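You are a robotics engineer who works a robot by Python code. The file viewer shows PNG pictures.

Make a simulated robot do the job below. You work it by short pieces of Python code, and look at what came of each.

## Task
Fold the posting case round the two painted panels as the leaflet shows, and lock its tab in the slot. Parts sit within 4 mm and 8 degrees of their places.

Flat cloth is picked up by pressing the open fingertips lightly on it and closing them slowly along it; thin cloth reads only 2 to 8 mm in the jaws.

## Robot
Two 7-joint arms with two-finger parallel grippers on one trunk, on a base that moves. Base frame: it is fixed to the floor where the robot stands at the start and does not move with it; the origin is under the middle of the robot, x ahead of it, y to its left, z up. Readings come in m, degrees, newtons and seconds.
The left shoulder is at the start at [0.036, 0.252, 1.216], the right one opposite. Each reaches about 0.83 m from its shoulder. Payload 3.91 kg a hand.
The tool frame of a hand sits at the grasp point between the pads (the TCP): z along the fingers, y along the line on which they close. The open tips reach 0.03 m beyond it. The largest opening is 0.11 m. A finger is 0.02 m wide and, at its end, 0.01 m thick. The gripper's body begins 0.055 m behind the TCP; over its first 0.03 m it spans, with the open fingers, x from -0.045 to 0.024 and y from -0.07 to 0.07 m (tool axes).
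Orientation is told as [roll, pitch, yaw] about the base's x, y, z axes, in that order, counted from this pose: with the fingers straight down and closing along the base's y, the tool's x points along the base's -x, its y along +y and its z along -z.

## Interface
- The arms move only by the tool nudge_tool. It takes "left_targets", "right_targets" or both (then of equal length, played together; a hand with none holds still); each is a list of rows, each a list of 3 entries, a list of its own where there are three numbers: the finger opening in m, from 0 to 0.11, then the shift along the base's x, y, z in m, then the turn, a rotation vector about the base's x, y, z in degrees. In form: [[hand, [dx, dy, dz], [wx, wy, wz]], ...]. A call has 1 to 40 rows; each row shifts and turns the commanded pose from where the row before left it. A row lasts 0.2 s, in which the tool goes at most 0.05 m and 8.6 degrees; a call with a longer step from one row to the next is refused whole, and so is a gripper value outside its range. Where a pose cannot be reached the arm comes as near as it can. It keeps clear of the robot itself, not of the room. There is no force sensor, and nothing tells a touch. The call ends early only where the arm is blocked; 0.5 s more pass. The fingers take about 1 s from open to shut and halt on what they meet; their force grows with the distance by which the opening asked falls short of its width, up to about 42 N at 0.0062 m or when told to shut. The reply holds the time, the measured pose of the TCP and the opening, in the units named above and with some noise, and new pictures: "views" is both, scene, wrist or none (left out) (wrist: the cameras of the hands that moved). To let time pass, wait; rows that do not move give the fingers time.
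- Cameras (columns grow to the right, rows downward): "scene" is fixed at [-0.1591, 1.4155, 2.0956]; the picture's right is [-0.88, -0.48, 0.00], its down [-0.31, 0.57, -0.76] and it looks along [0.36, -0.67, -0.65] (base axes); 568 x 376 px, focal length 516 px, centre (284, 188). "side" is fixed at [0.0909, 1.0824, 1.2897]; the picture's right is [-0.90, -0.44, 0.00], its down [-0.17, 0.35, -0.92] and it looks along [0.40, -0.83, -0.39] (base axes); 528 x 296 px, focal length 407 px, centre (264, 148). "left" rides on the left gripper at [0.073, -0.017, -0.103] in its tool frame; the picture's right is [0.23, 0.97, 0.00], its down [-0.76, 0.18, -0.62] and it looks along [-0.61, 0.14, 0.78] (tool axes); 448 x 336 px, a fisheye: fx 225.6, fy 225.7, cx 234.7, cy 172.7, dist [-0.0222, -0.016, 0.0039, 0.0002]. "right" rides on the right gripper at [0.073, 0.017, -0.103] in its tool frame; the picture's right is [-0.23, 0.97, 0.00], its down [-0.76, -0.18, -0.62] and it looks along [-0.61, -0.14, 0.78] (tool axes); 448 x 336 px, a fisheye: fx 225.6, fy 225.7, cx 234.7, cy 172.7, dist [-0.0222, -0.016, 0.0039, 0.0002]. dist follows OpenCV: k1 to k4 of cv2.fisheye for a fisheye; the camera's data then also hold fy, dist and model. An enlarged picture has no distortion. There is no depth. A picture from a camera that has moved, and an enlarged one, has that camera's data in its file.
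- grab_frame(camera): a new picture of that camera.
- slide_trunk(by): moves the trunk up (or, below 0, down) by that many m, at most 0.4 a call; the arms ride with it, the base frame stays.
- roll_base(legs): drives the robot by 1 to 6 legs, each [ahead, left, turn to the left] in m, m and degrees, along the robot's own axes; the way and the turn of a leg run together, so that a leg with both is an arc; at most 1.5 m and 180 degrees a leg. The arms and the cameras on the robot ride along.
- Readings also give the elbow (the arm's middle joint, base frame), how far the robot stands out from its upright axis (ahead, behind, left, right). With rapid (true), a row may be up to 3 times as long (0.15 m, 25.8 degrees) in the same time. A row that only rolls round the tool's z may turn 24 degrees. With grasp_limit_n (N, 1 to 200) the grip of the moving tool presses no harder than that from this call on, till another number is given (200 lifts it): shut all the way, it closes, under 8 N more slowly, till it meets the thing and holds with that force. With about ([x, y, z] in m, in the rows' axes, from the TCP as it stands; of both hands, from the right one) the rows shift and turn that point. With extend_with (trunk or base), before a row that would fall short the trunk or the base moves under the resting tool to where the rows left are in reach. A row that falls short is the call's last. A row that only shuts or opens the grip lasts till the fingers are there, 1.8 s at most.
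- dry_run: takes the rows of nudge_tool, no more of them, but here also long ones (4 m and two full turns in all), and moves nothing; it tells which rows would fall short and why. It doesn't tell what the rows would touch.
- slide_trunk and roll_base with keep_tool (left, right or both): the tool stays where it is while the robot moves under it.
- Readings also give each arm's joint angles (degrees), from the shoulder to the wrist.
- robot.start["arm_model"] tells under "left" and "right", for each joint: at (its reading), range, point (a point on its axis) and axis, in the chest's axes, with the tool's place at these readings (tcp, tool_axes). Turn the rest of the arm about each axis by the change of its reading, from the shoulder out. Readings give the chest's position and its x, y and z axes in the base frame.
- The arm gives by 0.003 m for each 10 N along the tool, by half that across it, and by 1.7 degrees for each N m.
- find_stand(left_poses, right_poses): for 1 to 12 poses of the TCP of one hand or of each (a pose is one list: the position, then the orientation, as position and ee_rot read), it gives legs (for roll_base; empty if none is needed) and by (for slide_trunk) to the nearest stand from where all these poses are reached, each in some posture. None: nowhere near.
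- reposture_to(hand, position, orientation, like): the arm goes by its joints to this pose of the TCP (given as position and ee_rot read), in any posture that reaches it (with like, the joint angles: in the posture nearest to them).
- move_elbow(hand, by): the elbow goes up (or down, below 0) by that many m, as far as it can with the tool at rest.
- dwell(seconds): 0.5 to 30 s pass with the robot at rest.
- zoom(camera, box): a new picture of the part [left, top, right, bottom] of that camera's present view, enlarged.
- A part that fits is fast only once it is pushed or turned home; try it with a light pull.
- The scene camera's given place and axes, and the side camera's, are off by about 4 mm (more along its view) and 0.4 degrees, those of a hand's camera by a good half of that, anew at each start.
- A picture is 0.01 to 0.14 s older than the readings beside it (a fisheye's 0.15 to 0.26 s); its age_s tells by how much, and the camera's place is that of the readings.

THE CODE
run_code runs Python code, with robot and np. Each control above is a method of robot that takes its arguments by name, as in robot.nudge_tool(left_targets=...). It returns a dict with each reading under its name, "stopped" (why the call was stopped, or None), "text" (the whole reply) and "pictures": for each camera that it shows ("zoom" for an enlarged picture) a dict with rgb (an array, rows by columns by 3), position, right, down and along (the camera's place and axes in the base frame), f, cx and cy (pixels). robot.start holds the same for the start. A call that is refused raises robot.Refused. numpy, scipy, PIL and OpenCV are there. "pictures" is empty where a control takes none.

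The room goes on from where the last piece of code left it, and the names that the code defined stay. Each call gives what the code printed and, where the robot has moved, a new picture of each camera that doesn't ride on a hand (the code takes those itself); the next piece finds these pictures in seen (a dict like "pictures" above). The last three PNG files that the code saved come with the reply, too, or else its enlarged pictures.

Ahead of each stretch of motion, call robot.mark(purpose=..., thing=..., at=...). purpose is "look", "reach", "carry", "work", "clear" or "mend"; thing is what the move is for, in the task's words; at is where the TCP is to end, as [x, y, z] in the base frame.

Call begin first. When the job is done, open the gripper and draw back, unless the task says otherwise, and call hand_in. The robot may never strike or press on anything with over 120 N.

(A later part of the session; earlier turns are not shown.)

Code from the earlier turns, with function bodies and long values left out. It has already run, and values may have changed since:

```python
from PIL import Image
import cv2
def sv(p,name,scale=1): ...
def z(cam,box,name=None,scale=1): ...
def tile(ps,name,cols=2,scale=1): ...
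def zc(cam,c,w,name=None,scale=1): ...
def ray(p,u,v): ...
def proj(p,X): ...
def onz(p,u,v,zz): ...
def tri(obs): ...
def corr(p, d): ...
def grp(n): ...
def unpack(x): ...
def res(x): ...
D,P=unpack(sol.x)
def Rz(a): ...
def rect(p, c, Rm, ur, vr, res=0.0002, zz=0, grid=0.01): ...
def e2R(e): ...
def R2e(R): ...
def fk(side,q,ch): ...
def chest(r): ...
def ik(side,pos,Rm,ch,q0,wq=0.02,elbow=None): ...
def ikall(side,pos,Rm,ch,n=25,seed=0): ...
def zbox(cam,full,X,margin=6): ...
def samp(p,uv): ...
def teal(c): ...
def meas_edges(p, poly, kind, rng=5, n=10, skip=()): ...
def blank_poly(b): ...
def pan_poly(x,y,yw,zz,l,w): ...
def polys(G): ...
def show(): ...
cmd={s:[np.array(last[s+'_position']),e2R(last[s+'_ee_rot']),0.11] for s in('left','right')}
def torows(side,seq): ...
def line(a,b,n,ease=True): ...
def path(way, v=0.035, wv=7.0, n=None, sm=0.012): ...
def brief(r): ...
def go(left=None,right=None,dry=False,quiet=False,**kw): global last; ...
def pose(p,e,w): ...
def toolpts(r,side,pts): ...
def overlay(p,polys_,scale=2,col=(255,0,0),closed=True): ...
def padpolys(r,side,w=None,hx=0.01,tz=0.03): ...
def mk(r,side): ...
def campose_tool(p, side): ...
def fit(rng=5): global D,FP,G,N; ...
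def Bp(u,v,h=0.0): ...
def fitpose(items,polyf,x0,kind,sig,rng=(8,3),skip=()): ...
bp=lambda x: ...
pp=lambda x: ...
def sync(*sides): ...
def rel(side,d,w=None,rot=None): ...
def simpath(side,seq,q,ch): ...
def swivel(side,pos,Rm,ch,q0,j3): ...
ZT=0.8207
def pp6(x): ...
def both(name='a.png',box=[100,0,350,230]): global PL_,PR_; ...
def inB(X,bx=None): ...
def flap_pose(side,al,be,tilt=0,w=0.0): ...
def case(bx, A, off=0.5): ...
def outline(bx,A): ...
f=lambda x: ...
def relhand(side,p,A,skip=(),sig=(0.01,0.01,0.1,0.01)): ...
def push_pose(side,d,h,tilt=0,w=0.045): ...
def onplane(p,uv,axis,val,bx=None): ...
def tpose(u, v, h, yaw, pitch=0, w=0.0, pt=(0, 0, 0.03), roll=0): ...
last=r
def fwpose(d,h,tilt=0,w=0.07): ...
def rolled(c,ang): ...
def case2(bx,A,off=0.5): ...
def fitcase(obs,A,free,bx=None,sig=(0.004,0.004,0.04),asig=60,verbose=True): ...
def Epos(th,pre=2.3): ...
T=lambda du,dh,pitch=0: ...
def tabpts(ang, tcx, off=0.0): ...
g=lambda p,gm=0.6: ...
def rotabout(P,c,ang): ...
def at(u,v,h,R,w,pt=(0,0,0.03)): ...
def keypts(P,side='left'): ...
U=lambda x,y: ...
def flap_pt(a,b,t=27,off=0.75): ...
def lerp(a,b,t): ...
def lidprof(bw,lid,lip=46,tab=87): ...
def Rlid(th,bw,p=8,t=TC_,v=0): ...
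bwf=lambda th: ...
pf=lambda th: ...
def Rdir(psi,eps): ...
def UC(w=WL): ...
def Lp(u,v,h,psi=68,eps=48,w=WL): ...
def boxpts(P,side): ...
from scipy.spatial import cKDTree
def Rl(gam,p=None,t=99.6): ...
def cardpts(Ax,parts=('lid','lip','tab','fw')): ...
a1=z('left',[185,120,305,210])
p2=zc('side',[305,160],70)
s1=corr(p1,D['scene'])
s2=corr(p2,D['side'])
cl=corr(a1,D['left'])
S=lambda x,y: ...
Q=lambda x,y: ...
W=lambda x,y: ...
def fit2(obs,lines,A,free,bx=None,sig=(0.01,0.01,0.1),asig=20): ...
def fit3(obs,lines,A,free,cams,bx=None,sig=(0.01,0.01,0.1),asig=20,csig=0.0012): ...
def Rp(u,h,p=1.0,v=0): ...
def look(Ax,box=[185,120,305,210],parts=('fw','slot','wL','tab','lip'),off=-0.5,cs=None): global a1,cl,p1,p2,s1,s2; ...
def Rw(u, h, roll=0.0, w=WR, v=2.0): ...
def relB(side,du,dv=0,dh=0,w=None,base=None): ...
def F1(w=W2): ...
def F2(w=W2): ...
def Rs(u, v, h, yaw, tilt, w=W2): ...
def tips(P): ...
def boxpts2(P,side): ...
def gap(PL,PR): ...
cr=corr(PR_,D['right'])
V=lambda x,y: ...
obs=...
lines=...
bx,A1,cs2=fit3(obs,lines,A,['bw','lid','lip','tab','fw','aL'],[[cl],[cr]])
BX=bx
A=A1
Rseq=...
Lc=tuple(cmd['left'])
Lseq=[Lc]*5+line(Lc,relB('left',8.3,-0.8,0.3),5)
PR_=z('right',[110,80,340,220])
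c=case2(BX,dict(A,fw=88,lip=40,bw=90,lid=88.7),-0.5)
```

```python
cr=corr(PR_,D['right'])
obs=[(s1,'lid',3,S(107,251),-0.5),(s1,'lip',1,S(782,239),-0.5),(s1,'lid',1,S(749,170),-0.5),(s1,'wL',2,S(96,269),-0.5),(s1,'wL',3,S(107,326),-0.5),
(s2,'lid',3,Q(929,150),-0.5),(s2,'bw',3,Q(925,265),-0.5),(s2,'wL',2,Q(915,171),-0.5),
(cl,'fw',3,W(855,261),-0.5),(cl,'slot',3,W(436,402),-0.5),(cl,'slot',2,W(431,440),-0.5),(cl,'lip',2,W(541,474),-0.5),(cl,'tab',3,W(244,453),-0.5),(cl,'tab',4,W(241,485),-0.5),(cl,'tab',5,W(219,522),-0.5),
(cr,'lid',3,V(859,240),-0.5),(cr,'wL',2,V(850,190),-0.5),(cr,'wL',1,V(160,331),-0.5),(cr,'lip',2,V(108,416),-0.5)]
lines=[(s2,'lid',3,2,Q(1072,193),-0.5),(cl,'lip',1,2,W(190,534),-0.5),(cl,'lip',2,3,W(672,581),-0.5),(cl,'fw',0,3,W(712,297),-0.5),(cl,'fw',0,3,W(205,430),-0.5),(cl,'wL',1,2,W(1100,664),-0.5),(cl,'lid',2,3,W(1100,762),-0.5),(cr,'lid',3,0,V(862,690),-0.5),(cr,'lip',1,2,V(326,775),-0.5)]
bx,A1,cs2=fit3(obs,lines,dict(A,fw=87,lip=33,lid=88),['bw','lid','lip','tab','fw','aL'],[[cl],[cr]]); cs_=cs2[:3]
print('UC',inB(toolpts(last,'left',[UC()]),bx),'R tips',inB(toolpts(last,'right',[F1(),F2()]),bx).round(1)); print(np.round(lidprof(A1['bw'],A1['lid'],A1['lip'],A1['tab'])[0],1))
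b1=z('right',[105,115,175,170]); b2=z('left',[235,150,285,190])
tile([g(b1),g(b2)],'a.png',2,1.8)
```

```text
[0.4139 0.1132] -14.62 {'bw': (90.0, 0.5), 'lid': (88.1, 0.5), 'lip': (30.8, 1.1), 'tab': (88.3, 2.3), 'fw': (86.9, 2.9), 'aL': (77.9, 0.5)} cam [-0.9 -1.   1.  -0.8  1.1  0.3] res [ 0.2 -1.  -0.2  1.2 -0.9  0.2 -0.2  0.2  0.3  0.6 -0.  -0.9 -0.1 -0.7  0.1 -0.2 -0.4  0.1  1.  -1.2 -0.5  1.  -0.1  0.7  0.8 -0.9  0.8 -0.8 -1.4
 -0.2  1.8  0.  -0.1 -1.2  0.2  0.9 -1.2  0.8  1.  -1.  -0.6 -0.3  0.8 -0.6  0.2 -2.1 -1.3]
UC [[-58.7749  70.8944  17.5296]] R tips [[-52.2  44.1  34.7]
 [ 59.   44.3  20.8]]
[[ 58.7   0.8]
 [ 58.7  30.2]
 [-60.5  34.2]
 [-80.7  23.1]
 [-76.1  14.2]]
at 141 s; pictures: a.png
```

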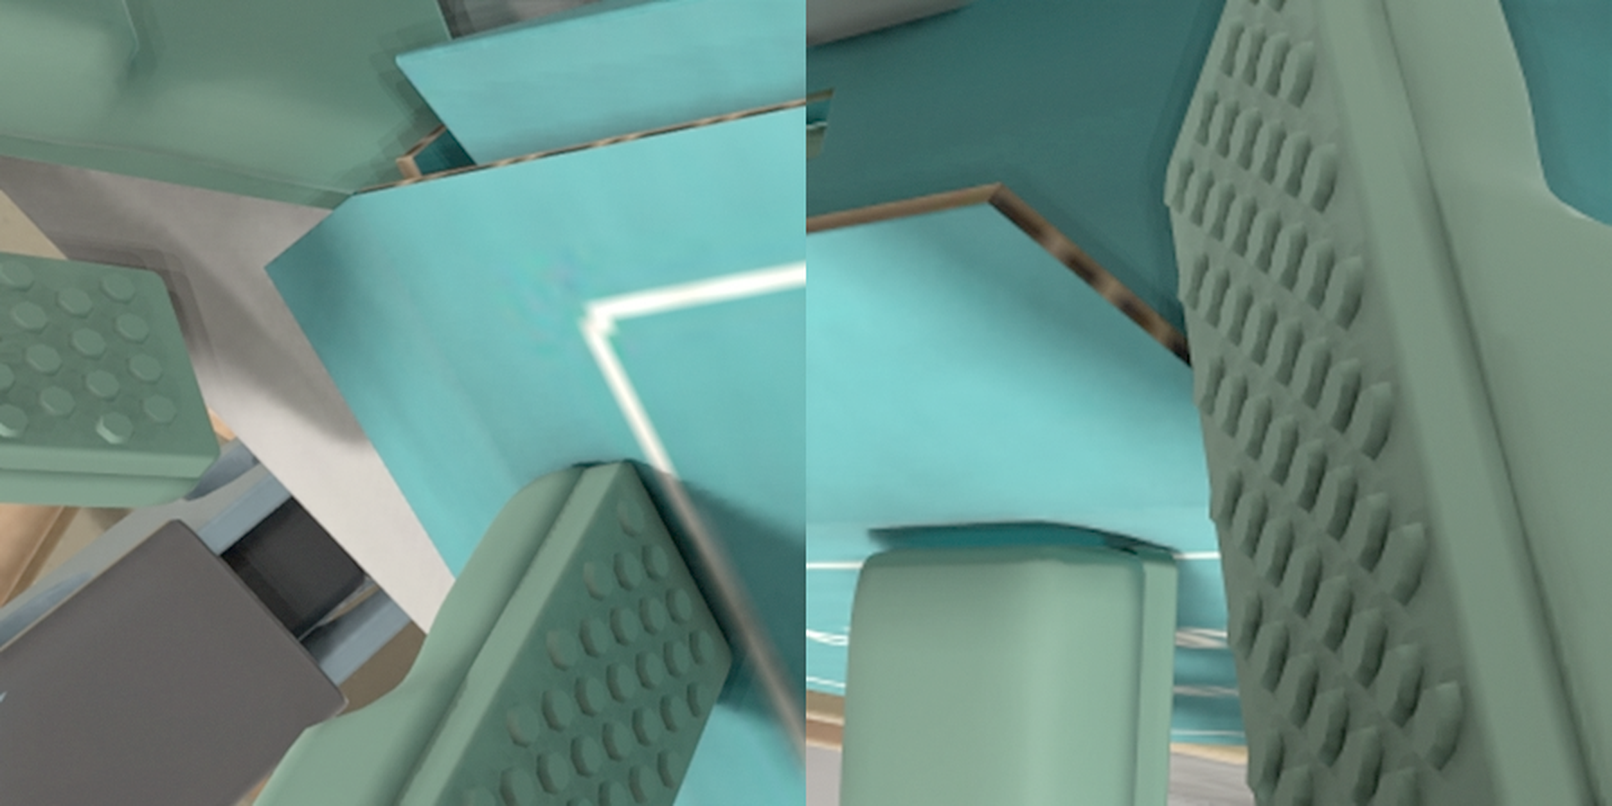

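```python
BX=bx; A=A1
def lipcloud(lam,delta,uc=-60.6,tab=None):
    t=np.linspace(0,23,47); s=np.linspace(-1,1,241); T_,S_=np.meshgrid(t,s); a=np.radians(lam)
    u=uc-T_*np.cos(a)-0.75*np.sin(a); h=30+delta-T_*np.sin(a)+0.75*np.cos(a); v=S_*(77.7-8*T_/23)
    X=np.c_[u.ravel(),v.ravel(),h.ravel()]; X=X[X[:,1]>20]
    return np.array([BX[0],BX[1],ZT])+X/1000@Rz(BX[2]).T
def fdist(P,X):
    p,R,w=P; Y=(X-p)@R; best=1e9
    for s in(1,-1):
        for (y0,y1,z0,z1) in((w/2,w/2+0.01,-0.055,0.03),(w/2,w/2+0.014,-0.055,0.01)):
            c=np.array([0,s*(y0+y1)/2,(z0+z1)/2]); hs=np.array([0.01,(y1-y0)/2,(z1-z0)/2]); q=np.abs(Y-c)-hs
            d=np.linalg.norm(np.maximum(q,0),axis=1)+np.minimum(q.max(1),0); best=min(best,d.min())
    return best*1000
PSI,EPS,VC=64,51,52
def lippose(lam,delta,hlow,v=VC):
    X=lipcloud(lam,delta); h=hlow+20*np.cos(np.radians(EPS)); u=-100.0
    while u<-50:
        d=fdist(Lp(u,v,h,PSI,EPS),X)
        if d<0.15: break
        u+=max(0.05,d*0.9)
    return u,h
for lam,dl,hl in((31,0,22),(40,0,19),(48,0,16.3),(56,0.3,14),(56,2.3,16),(62,2.3,13.5),(68,2.3,11),(74,2.0,8),(80,1.0,5.5),(86,0,3.7),(90,0,3.3)):
    u,h=lippose(lam,dl,hl); print(lam,dl,hl,round(u,1),round(h,1),'gap',round(gap(Lp(u,VC,h,PSI,EPS),Rs(-51.8,44,30.3+dl,270,7))))
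uc=inB(cmd['left'][0]+cmd['left'][1]@np.array(UC()))[0]; print(uc,tips(cmd['right']))
```

```text
31 0 22 -68.5 34.6 gap 4
40 0 19 -68.1 31.6 gap 2
48 0 16.3 -67.2 28.9 gap 3
56 0.3 14 -65.6 26.6 gap 3
56 2.3 16 -65.6 28.6 gap 3
62 2.3 13.5 -64.8 26.1 gap 3
68 2.3 11 -64.9 23.6 gap 4
74 2.0 8 -64.7 20.6 gap 7
80 1.0 5.5 -63.6 18.1 gap 8
86 0 3.7 -62.3 16.3 gap 8
90 0 3.3 -61.3 15.9 gap 8
[-59.7378  72.1726  17.9   ] [[-51.5, 44.2, 34.3], [59.7, 44.5, 20.7]]
at 141 s; pictures: none, as the robot has not moved
```

```python
def fingerpts(P):
    p,R,w=P; X=[]
    for s in(1,-1):
        for (y1,z0,z1,hx) in((0.010,0.01,0.03,0.01),(0.0145,-0.04,0.01,0.0115)):
            X.append(np.array(np.meshgrid(np.linspace(-hx,hx,9),s*np.linspace(w/2,w/2+y1,6),np.arange(z0,z1+1e-6,0.0025))).reshape(3,-1).T)
    return p+np.concatenate(X)@R.T
def bodypts(P,side):
    X=boxpts2(P,side); Y=(X-P[0])@P[1]; return X[Y[:,2]<-0.039]
def gap2(PL,PR):
    return [round(cKDTree(a).query(b)[0].min()*1000) for a,b in((fingerpts(PL),fingerpts(PR)),(np.r_[bodypts(PL,'left'),fingerpts(PL)],bodypts(PR,'right')),(bodypts(PL,'left'),fingerpts(PR)))]
def lippose2(lam,delta,h,psi,eps,v,w):
    X=lipcloud(lam,delta); u=-105.0
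    while u<-50:
        d=fdist(Lp(u,v,h,psi,eps,w),X)
        if d<0.15: break
        u+=max(0.05,d*0.9)
    return u
for psi,eps,v in((35,52,56),(25,52,56),(25,56,58),(15,55,58)):
    hend=3.2+20*np.cos(np.radians(eps)); out=[]
    for lam,dl in((31,0),(45,0),(56,0),(68,2.3),(80,1),(90,0)):
        h=max(hend,30+dl-16.5*np.sin(np.radians(lam))+1.5*np.cos(np.radians(lam)))
        u=lippose2(lam,dl,h,psi,eps,v,0.05); out.append((lam,round(u,1),round(h,1),gap2(Lp(u,v,h,psi,eps,0.05),Rs(-51.8,44,30.3+dl,270,7))))
    print(psi,eps,v,out)
```

```text
35 52 56 [(31, np.float64(-76.6), np.float64(22.8), [19, 33, 50]), (45, np.float64(-72.4), np.float64(19.4), [17, 28, 45]), (56, np.float64(-70.2), np.float64(17.2), [17, 26, 42]), (68, np.float64(-67.2), np.float64(17.6), [16, 23, 39]), (80, np.float64(-64.0), np.float64(15.5), [14, 19, 35]), (90, np.float64(-61.3), np.float64(15.5), [12, 17, 33])]
25 52 56 [(31, np.float64(-76.3), np.float64(22.8), [19, 33, 50]), (45, np.float64(-72.4), np.float64(19.4), [17, 29, 45]), (56, np.float64(-70.2), np.float64(17.2), [17, 26, 42]), (68, np.float64(-67.2), np.float64(17.6), [16, 23, 39]), (80, np.float64(-64.1), np.float64(15.5), [14, 20, 35]), (90, np.float64(-61.3), np.float64(15.5), [12, 17, 33])]
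25 56 58 [(31, np.float64(-75.5), np.float64(22.8), [18, 27, 44]), (45, np.float64(-72.2), np.float64(19.4), [17, 23, 39]), (56, np.float64(-70.2), np.float64(17.2), [17, 20, 37]), (68, np.float64(-67.3), np.float64(17.6), [16, 17, 33]), (80, np.float64(-64.1), np.float64(15.0), [14, 14, 30]), (90, np.float64(-61.4), np.float64(14.4), [12, 12, 27])]
15 55 58 [(31, np.float64(-75.4), np.float64(22.8), [18, 28, 44]), (45, np.float64(-72.3), np.float64(19.4), [18, 24, 40]), (56, np.float64(-70.2), np.float64(17.2), [17, 21, 37]), (68, np.float64(-67.3), np.float64(17.6), [16, 18, 34]), (80, np.float64(-64.1), np.float64(15.0), [14, 15, 31]), (90, np.float64(-61.2), np.float64(14.7), [12, 13, 28])]
at 141 s; pictures: none, as the robot has not moved
```

```python
PSI,EPS,VC,WP=35,52,56,0.06
Lc=tuple(cmd['left']); pre=[relB('left',0,1.2,0),relB('left',-0.1,2.5,0)]
way=[pre[-1],Lp(-61,80,18,68,48),Lp(-65,86,20,66,48),Lp(-78,86,26,58,49,0.04),Lp(-87,70,31,45,51,0.055),Lp(-83,VC+1,28,PSI,EPS,WP)]
Lseq=pre+path(way,v=0.012,wv=6.5)
print(len(Lseq))
Rseq=[relB('right',0,0,-2),relB('right',0,0,-3.6),relB('right',0,0,-4.0)]
for P in Lseq: print(inB(P[0]+P[1]@np.array(UC(P[2])))[0].round(1),[round(fdist(P,lipcloud(l,0)),1) for l in(22,31,45)],gap2(P,Rseq[-1]))
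Lpush=[Lp(-72.4,VC,19.4,PSI,EPS,WP),Lp(-61,VC,15.6,PSI,EPS,WP)]
r=go(left=Lseq+Lpush,right=Rseq,dry=True)
```

```text
12
[-59.7  73.4  17.9] [np.float64(1.4), np.float64(0.4), np.float64(-0.9)] [22, 38, 49]
[-59.8  74.7  17.9] [np.float64(2.5), np.float64(1.4), np.float64(-0.1)] [23, 39, 51]
[-60.6  78.1  18. ] [np.float64(5.6), np.float64(4.5), np.float64(2.8)] [26, 43, 54]
[-63.7  84.   19.3] [np.float64(9.4), np.float64(8.3), np.float64(7.5)] [31, 49, 61]
[-70.1  85.9  22.4] [np.float64(10.0), np.float64(10.1), np.float64(11.3)] [34, 53, 65]
[-77.6  86.   25.8] [np.float64(12.2), np.float64(13.7), np.float64(15.2)] [37, 56, 69]
[-80.5  80.5  27.6] [np.float64(9.4), np.float64(11.4), np.float64(14.0)] [34, 51, 67]
[-83.4  75.2  29.2] [np.float64(8.5), np.float64(11.2), np.float64(15.2)] [32, 49, 67]
[-86.6  70.5  30.8] [np.float64(9.5), np.float64(12.8), np.float64(18.1)] [32, 49, 68]
[-85.3  65.1  29.9] [np.float64(7.6), np.float64(10.9), np.float64(16.4)] [28, 46, 64]
[-83.9  60.6  28.8] [np.float64(6.0), np.float64(9.3), np.float64(14.9)] [25, 44, 62]
[-83.  57.  28.] [np.float64(4.8), np.float64(8.2), np.float64(13.7)] [24, 43, 60]
dry 14 every row is in reach
at 141 s; pictures: scene, side
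```

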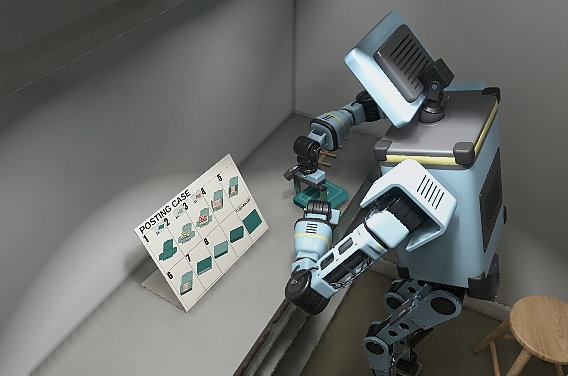

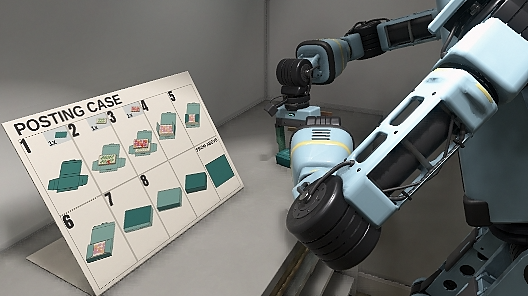

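```python
robot.mark(purpose='work',thing='lid of the posting case',at=[float(x) for x in Rseq[-1][0]])
r=go(left=[pre[0],pre[1],pre[1]],right=Rseq)
Ax=dict(A,fw=87,lip=31,bw=90,lid=90.1)
look(Ax,parts=('fw','slot','wL','tab','lip','lid'))
print(inB(toolpts(last,'right',[F1(),F2()])).round(1))
```

```text
left [0.3433, 0.2205, 0.8539] [-0.2, -41.9, -77.0] w 0.035 err [ 1.4 -0.7 -0.3] [ 0.1  0.2 -0. ] q [51.5, 37.5, -70.2, 120.5, 48.3, -53.4, -5.1] elb [0.2054, 0.6327, 0.9891]
right [0.4336, 0.1539, 0.8733] [-7.0, 0.2, -104.5] w 0.1101 err [ 0.1  0.  -0.5] [ 0.2 -0.1 -0. ] q [88.7, 19.8, -92.0, 92.1, -100.9, 82.6, -2.7] elb [0.3442, -0.1346, 1.1119]
t 142.2 stopped None chest [0.0167, 0.2013, 1.2201] [0.511, 0.28, 0.504, 0.399]
["left joints allow a turn about the tool's z of: [280.0, -220.0]", "right joints allow a turn about the tool's z of: [180.0, -170.0]"]
UC [[-58.4  74.3  17.5]] LC [[ 5.2 34.5 22.8]]
[[-51.4  44.3  29.8]
 [ 59.7  44.6  16.1]]
at 142 s; pictures: scene, side, a.png, b.png
```

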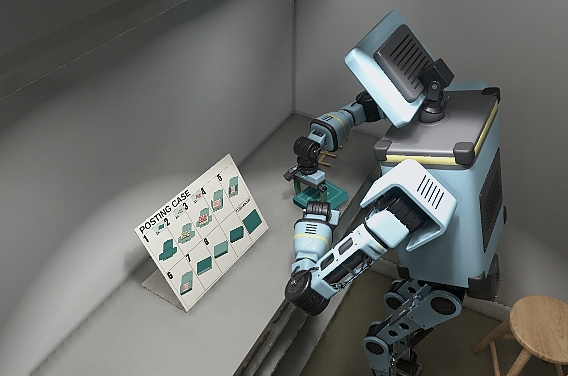

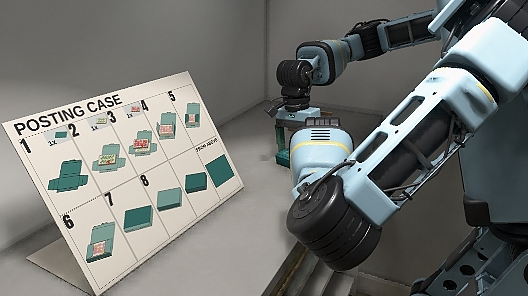

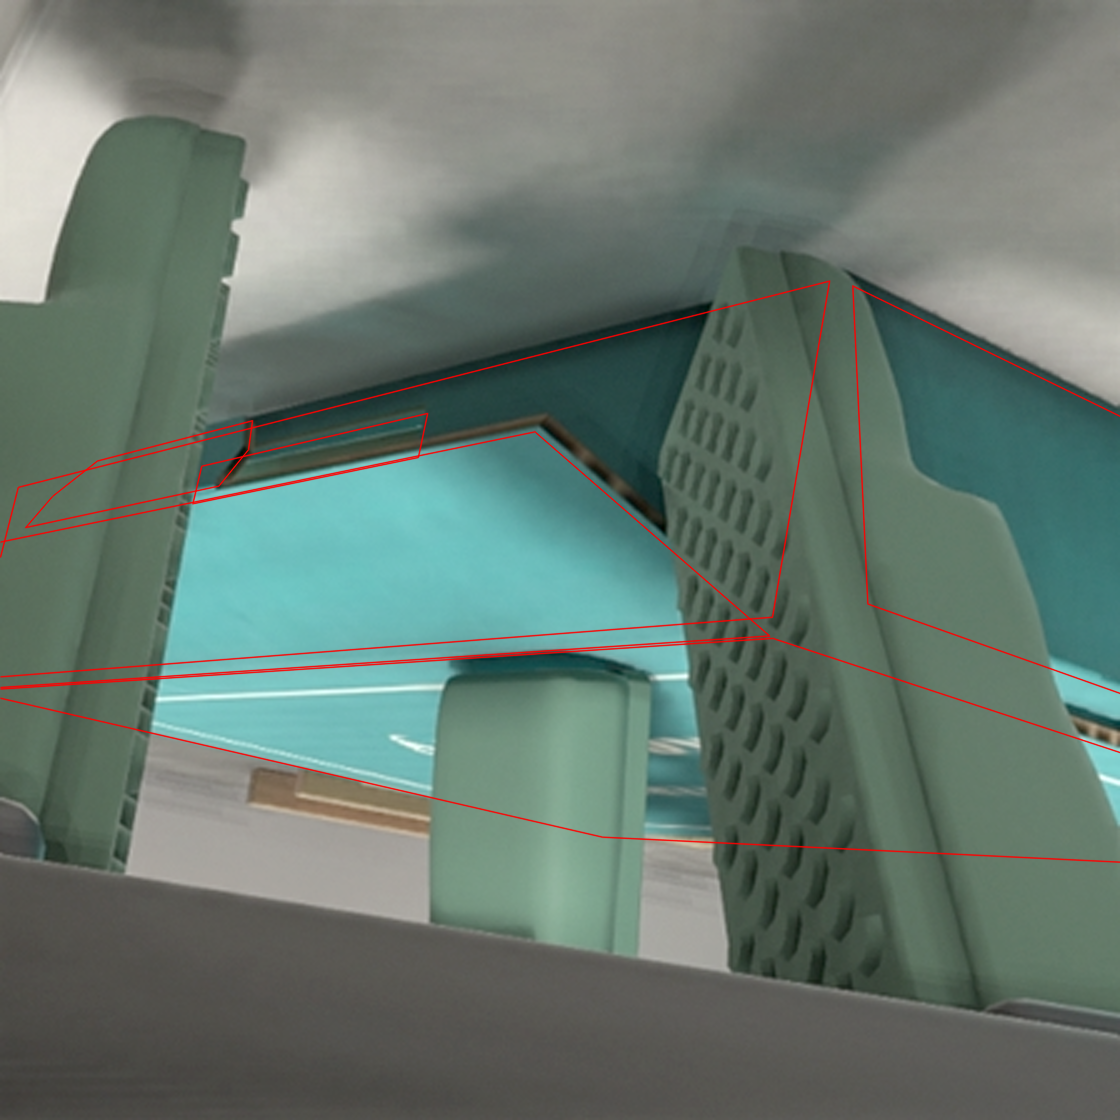

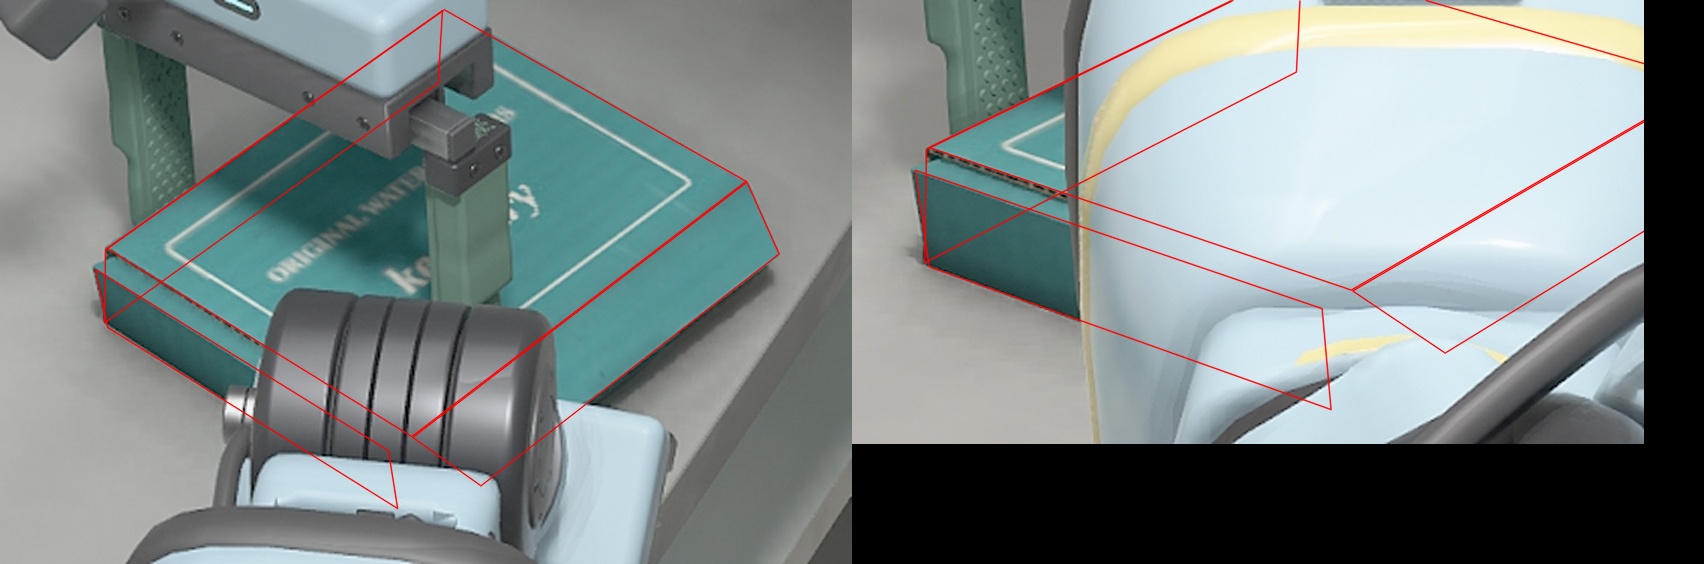

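```python
robot.mark(purpose='reach',thing='lip of the posting case',at=[float(x) for x in Lseq[-1][0]])
r=go(left=Lseq[2:],right=[relB('right',0,0,-0.4)])
look(Ax,box=[165,90,325,210],parts=('fw','slot','wL','tab','lip','lid'))
PR_=z('right',[90,90,250,210]); c=case2(BX,Ax,-0.5)
Image.fromarray(overlay(corr(dict(PR_,rgb=g(PR_,0.8)),D['right']),[c['lid'],c['lip'],c['wL'],c['fw']],2.2)).save('c.png')
print(inB(toolpts(last,'right',[F1(),F2()])).round(1))
```

```text
left [0.3016, 0.1842, 0.8656] [-0.2, -37.9, -49.5] w 0.0599 err [ 1.2  0.8 -0.6] [-0.   0.2  0. ] q [39.4, 24.0, -69.6, 129.5, 12.4, -78.4, 29.9] elb [0.1637, 0.5633, 0.9288]
right [0.4331, 0.1519, 0.8743] [-7.2, 0.1, -104.5] w 0.1101 err [-0.4 -2.   0.9] [ 0.1  0.2 -0. ] q [88.7, 19.9, -92.0, 92.1, -100.6, 82.8, -2.7] elb [0.3421, -0.134, 1.1124]
t 145.0 stopped None chest [0.0173, 0.2012, 1.2203] [0.511, 0.28, 0.431, 0.399]
["left joints allow a turn about the tool's z of: [300.0, -100.0]", "right joints allow a turn about the tool's z of: [180.0, -170.0]"]
UC [[-82.1  58.   27.3]] LC [[ 5.1 32.4 23.8]]
[[-51.5  42.2  31. ]
 [ 59.6  42.5  16.9]]
at 145 s; pictures: scene, side, a.png, b.png, c.png
```

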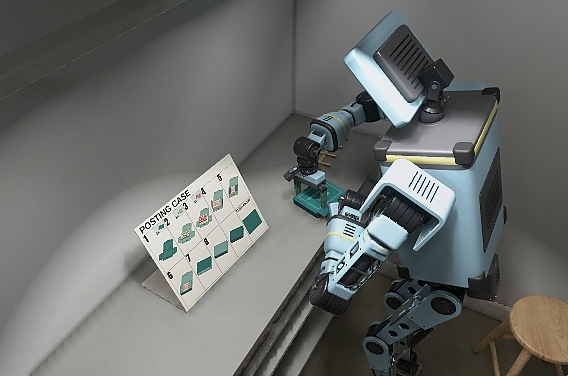

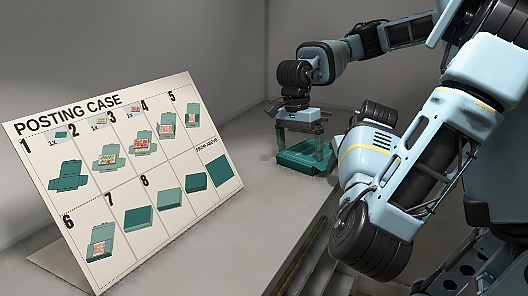

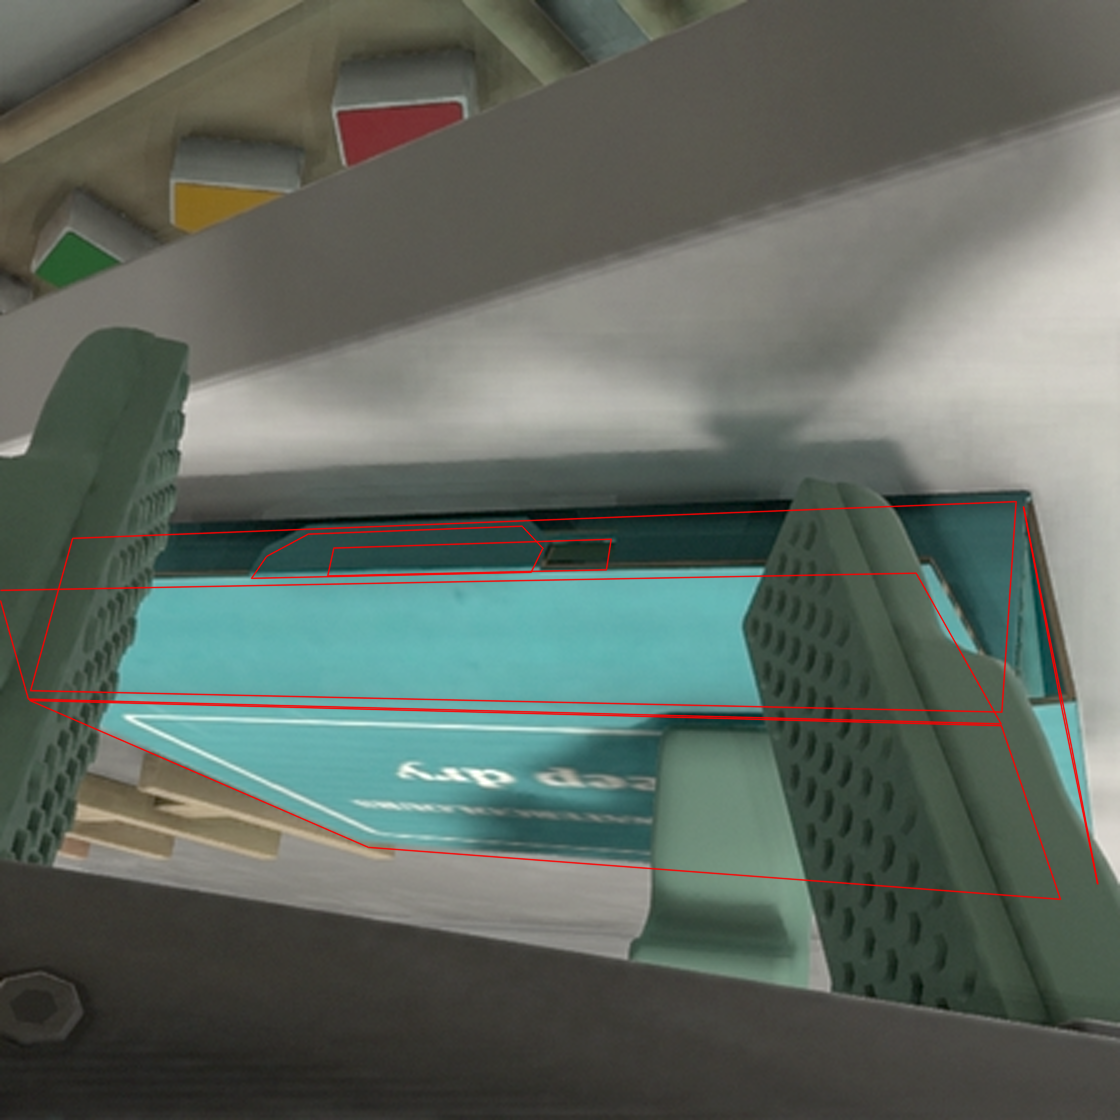

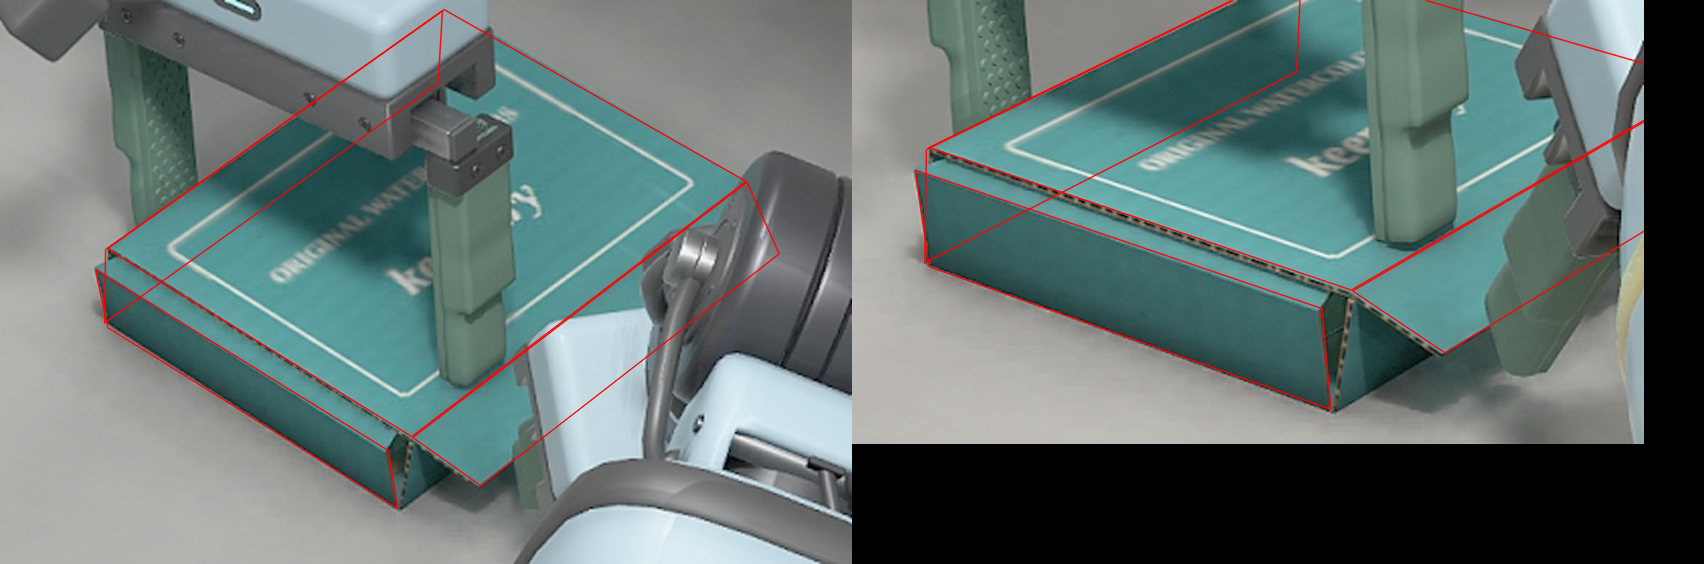

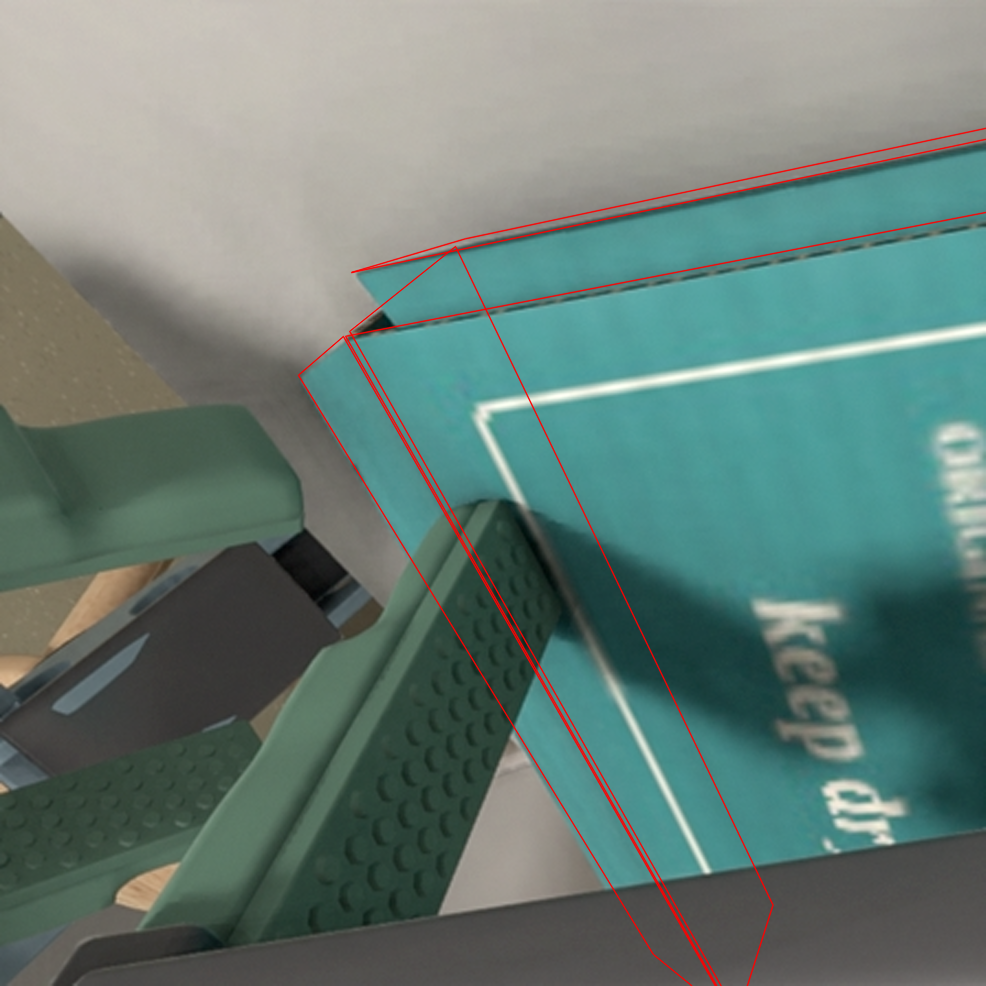

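```python
LL=lambda u,h,v=VC:Lp(u,v,h,PSI,EPS,WP)
print(tips(cmd['right']))
Lseq=[LL(-80,25),LL(-76.5,22),LL(-73.7,19.8),LL(-71.8,18.8),LL(-70.8,18.8)]
Rc=tuple(cmd['right']); Rseq=[Rc,Rc,Rc,relB('right',0,0,1.3),relB('right',0,0,2.4)]
robot.mark(purpose='work',thing='lip and tab of the posting case',at=[float(x) for x in Lseq[-1][0]])
r=go(left=Lseq,right=Rseq)
def look2(Ax,box=[190,115,310,205]):
    global a1,p2,cl,s2
    a1=z('left',box); p2=zc('side',[322,168],30)
    cl=corr(dict(a1,rgb=g(a1,0.55)),D['left']); s2=corr(dict(p2,rgb=g(p2,0.55)),D['side'])
    c=case2(BX,Ax,-0.5)
    Image.fromarray(overlay(dict(cl,position=cl['position']+cs_),[c[k] for k in('slot','tab','lip')],2.5)).save('a.png')
    im=cv2.resize(s2['rgb'],None,fx=2,fy=2,interpolation=cv2.INTER_CUBIC)
    tile([im,overlay(s2,[c[k] for k in('fw','slot','tab','lip','lid','wL')],2)],'b.png',1,1)
    print('UC',inB(toolpts(last,'left',[UC(cmd['left'][2])])).round(1),'R',inB(toolpts(last,'right',[F1(),F2()])).round(1).tolist())
look2(dict(Ax,lid=89.1,lip=57,fw=85))
```

```text
[[-51.5, 44.2, 29.9], [59.7, 44.5, 16.3]]
left [0.3133, 0.1783, 0.8572] [-0.2, -37.9, -49.5] w 0.0598 err [ 1.3 -1.1  0.2] [-0.   0.2  0. ] q [40.0, 23.2, -69.2, 126.2, 13.2, -76.3, 29.0] elb [0.1698, 0.5559, 0.9288]
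right [0.4332, 0.1541, 0.874] [-7.1, 0.0, -104.5] w 0.1101 err [-0.3  0.2 -1.8] [ 0.   0.1 -0. ] q [88.8, 19.9, -91.9, 92.2, -100.6, 82.9, -2.6] elb [0.3433, -0.1354, 1.1109]
t 146.4 stopped None chest [0.0174, 0.2011, 1.2203] [0.511, 0.28, 0.425, 0.399]
["left joints allow a turn about the tool's z of: [300.0, -100.0]", "right joints allow a turn about the tool's z of: [180.0, -170.0]"]
UC [[-69.3  55.3  18.9]] R [[-51.9, 44.3, 30.6], [59.2, 44.6, 16.7]]
at 146 s; pictures: scene, side, a.png, b.png
```

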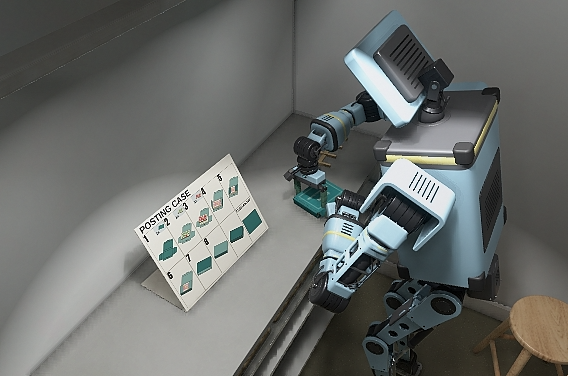

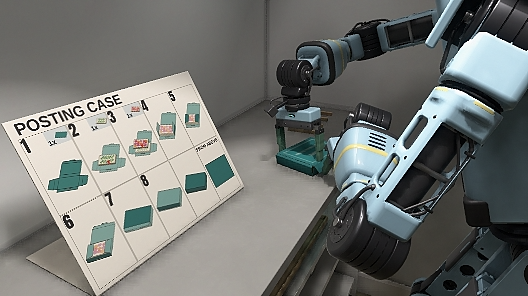

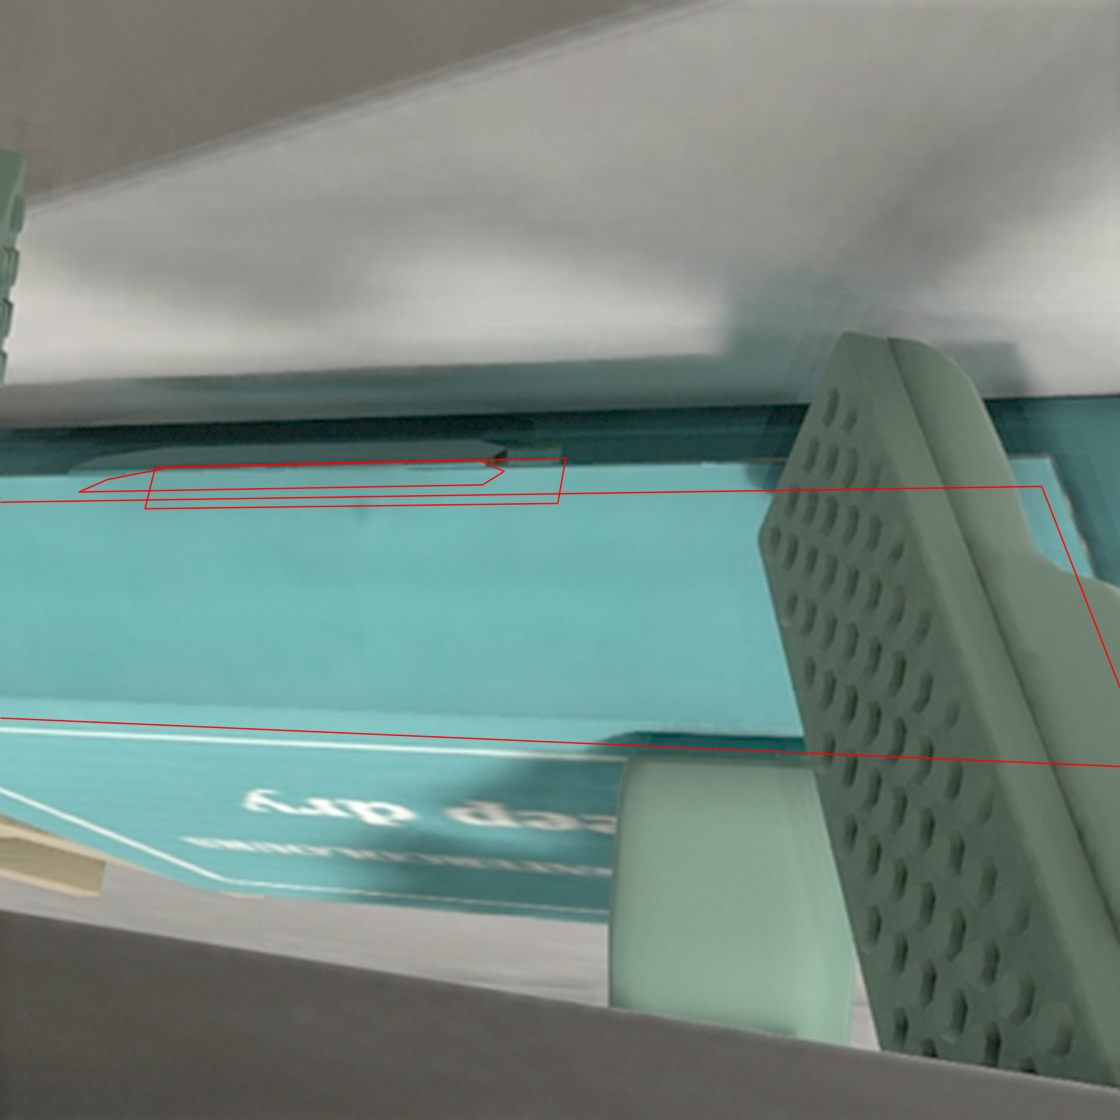

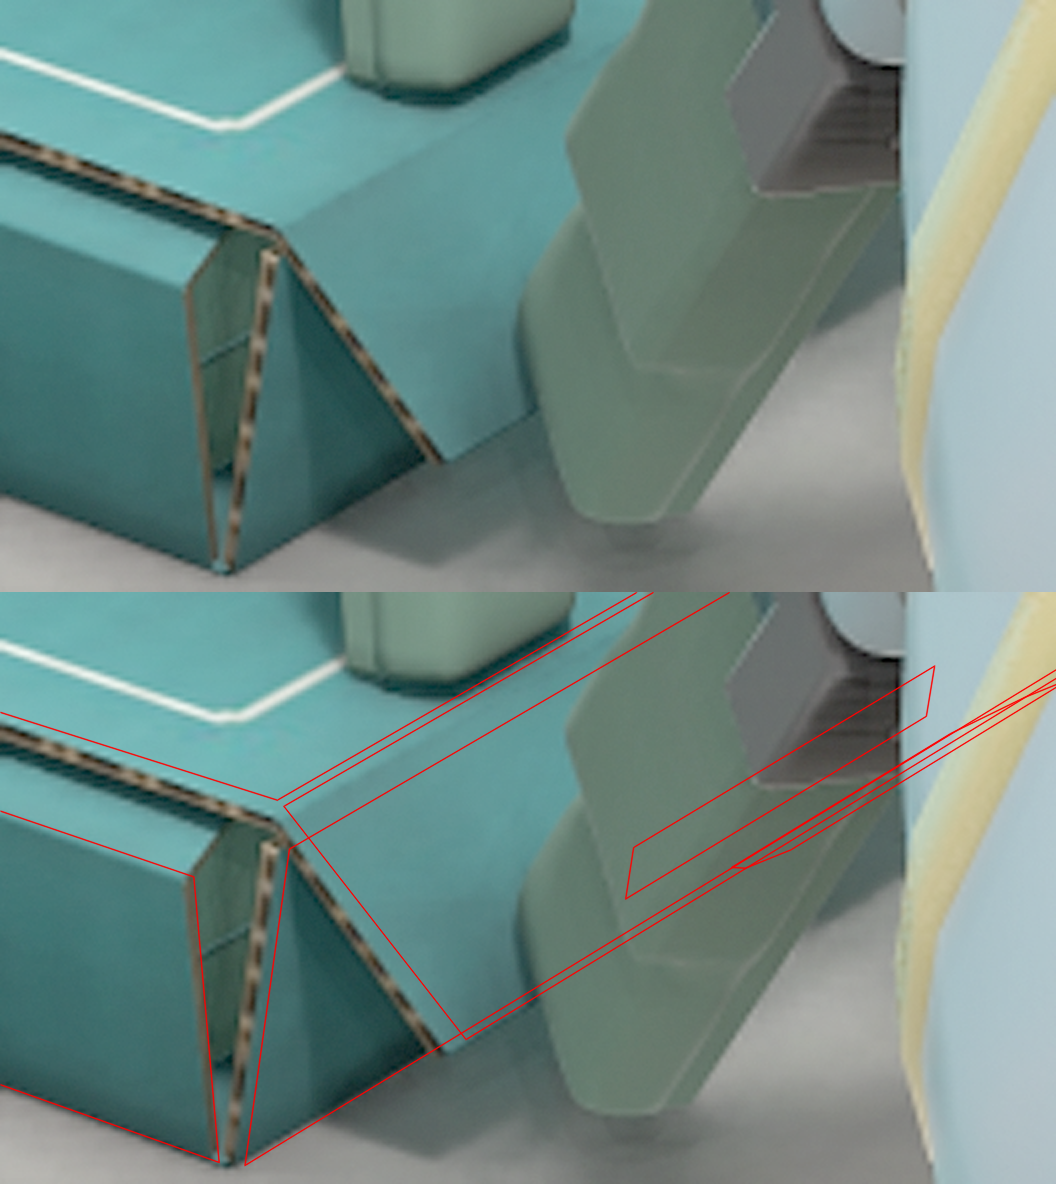

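```python
r=go(left=[relB('left',0,0,1.0),relB('left',0,0,1.7)],right=[relB('right',0,0,1.2),relB('right',0,0,2.0)])
look2(dict(Ax,lid=89.1,lip=59,fw=85))
```

```text
left [0.3136, 0.1788, 0.858] [-0.2, -37.9, -49.5] w 0.0598 err [ 1.6 -0.6 -0.7] [-0.   0.2  0. ] q [40.1, 23.2, -69.2, 126.5, 13.2, -76.5, 29.1] elb [0.1698, 0.5559, 0.9288]
right [0.4339, 0.1535, 0.8769] [-7.1, 0.1, -104.5] w 0.1101 err [ 0.4 -0.4 -0.9] [ 0.1  0.1 -0. ] q [89.0, 19.9, -91.8, 92.5, -100.5, 83.1, -2.4] elb [0.3441, -0.1331, 1.1133]
t 147.1 stopped None chest [0.0174, 0.2011, 1.2203] [0.511, 0.28, 0.426, 0.399]
["left joints allow a turn about the tool's z of: [300.0, -100.0]", "right joints allow a turn about the tool's z of: [190.0, -170.0]"]
UC [[-69.1  55.8  19.7]] R [[-51.1, 44.0, 33.5], [60.1, 44.2, 19.6]]
at 147 s; pictures: scene, side, a.png, b.png
```

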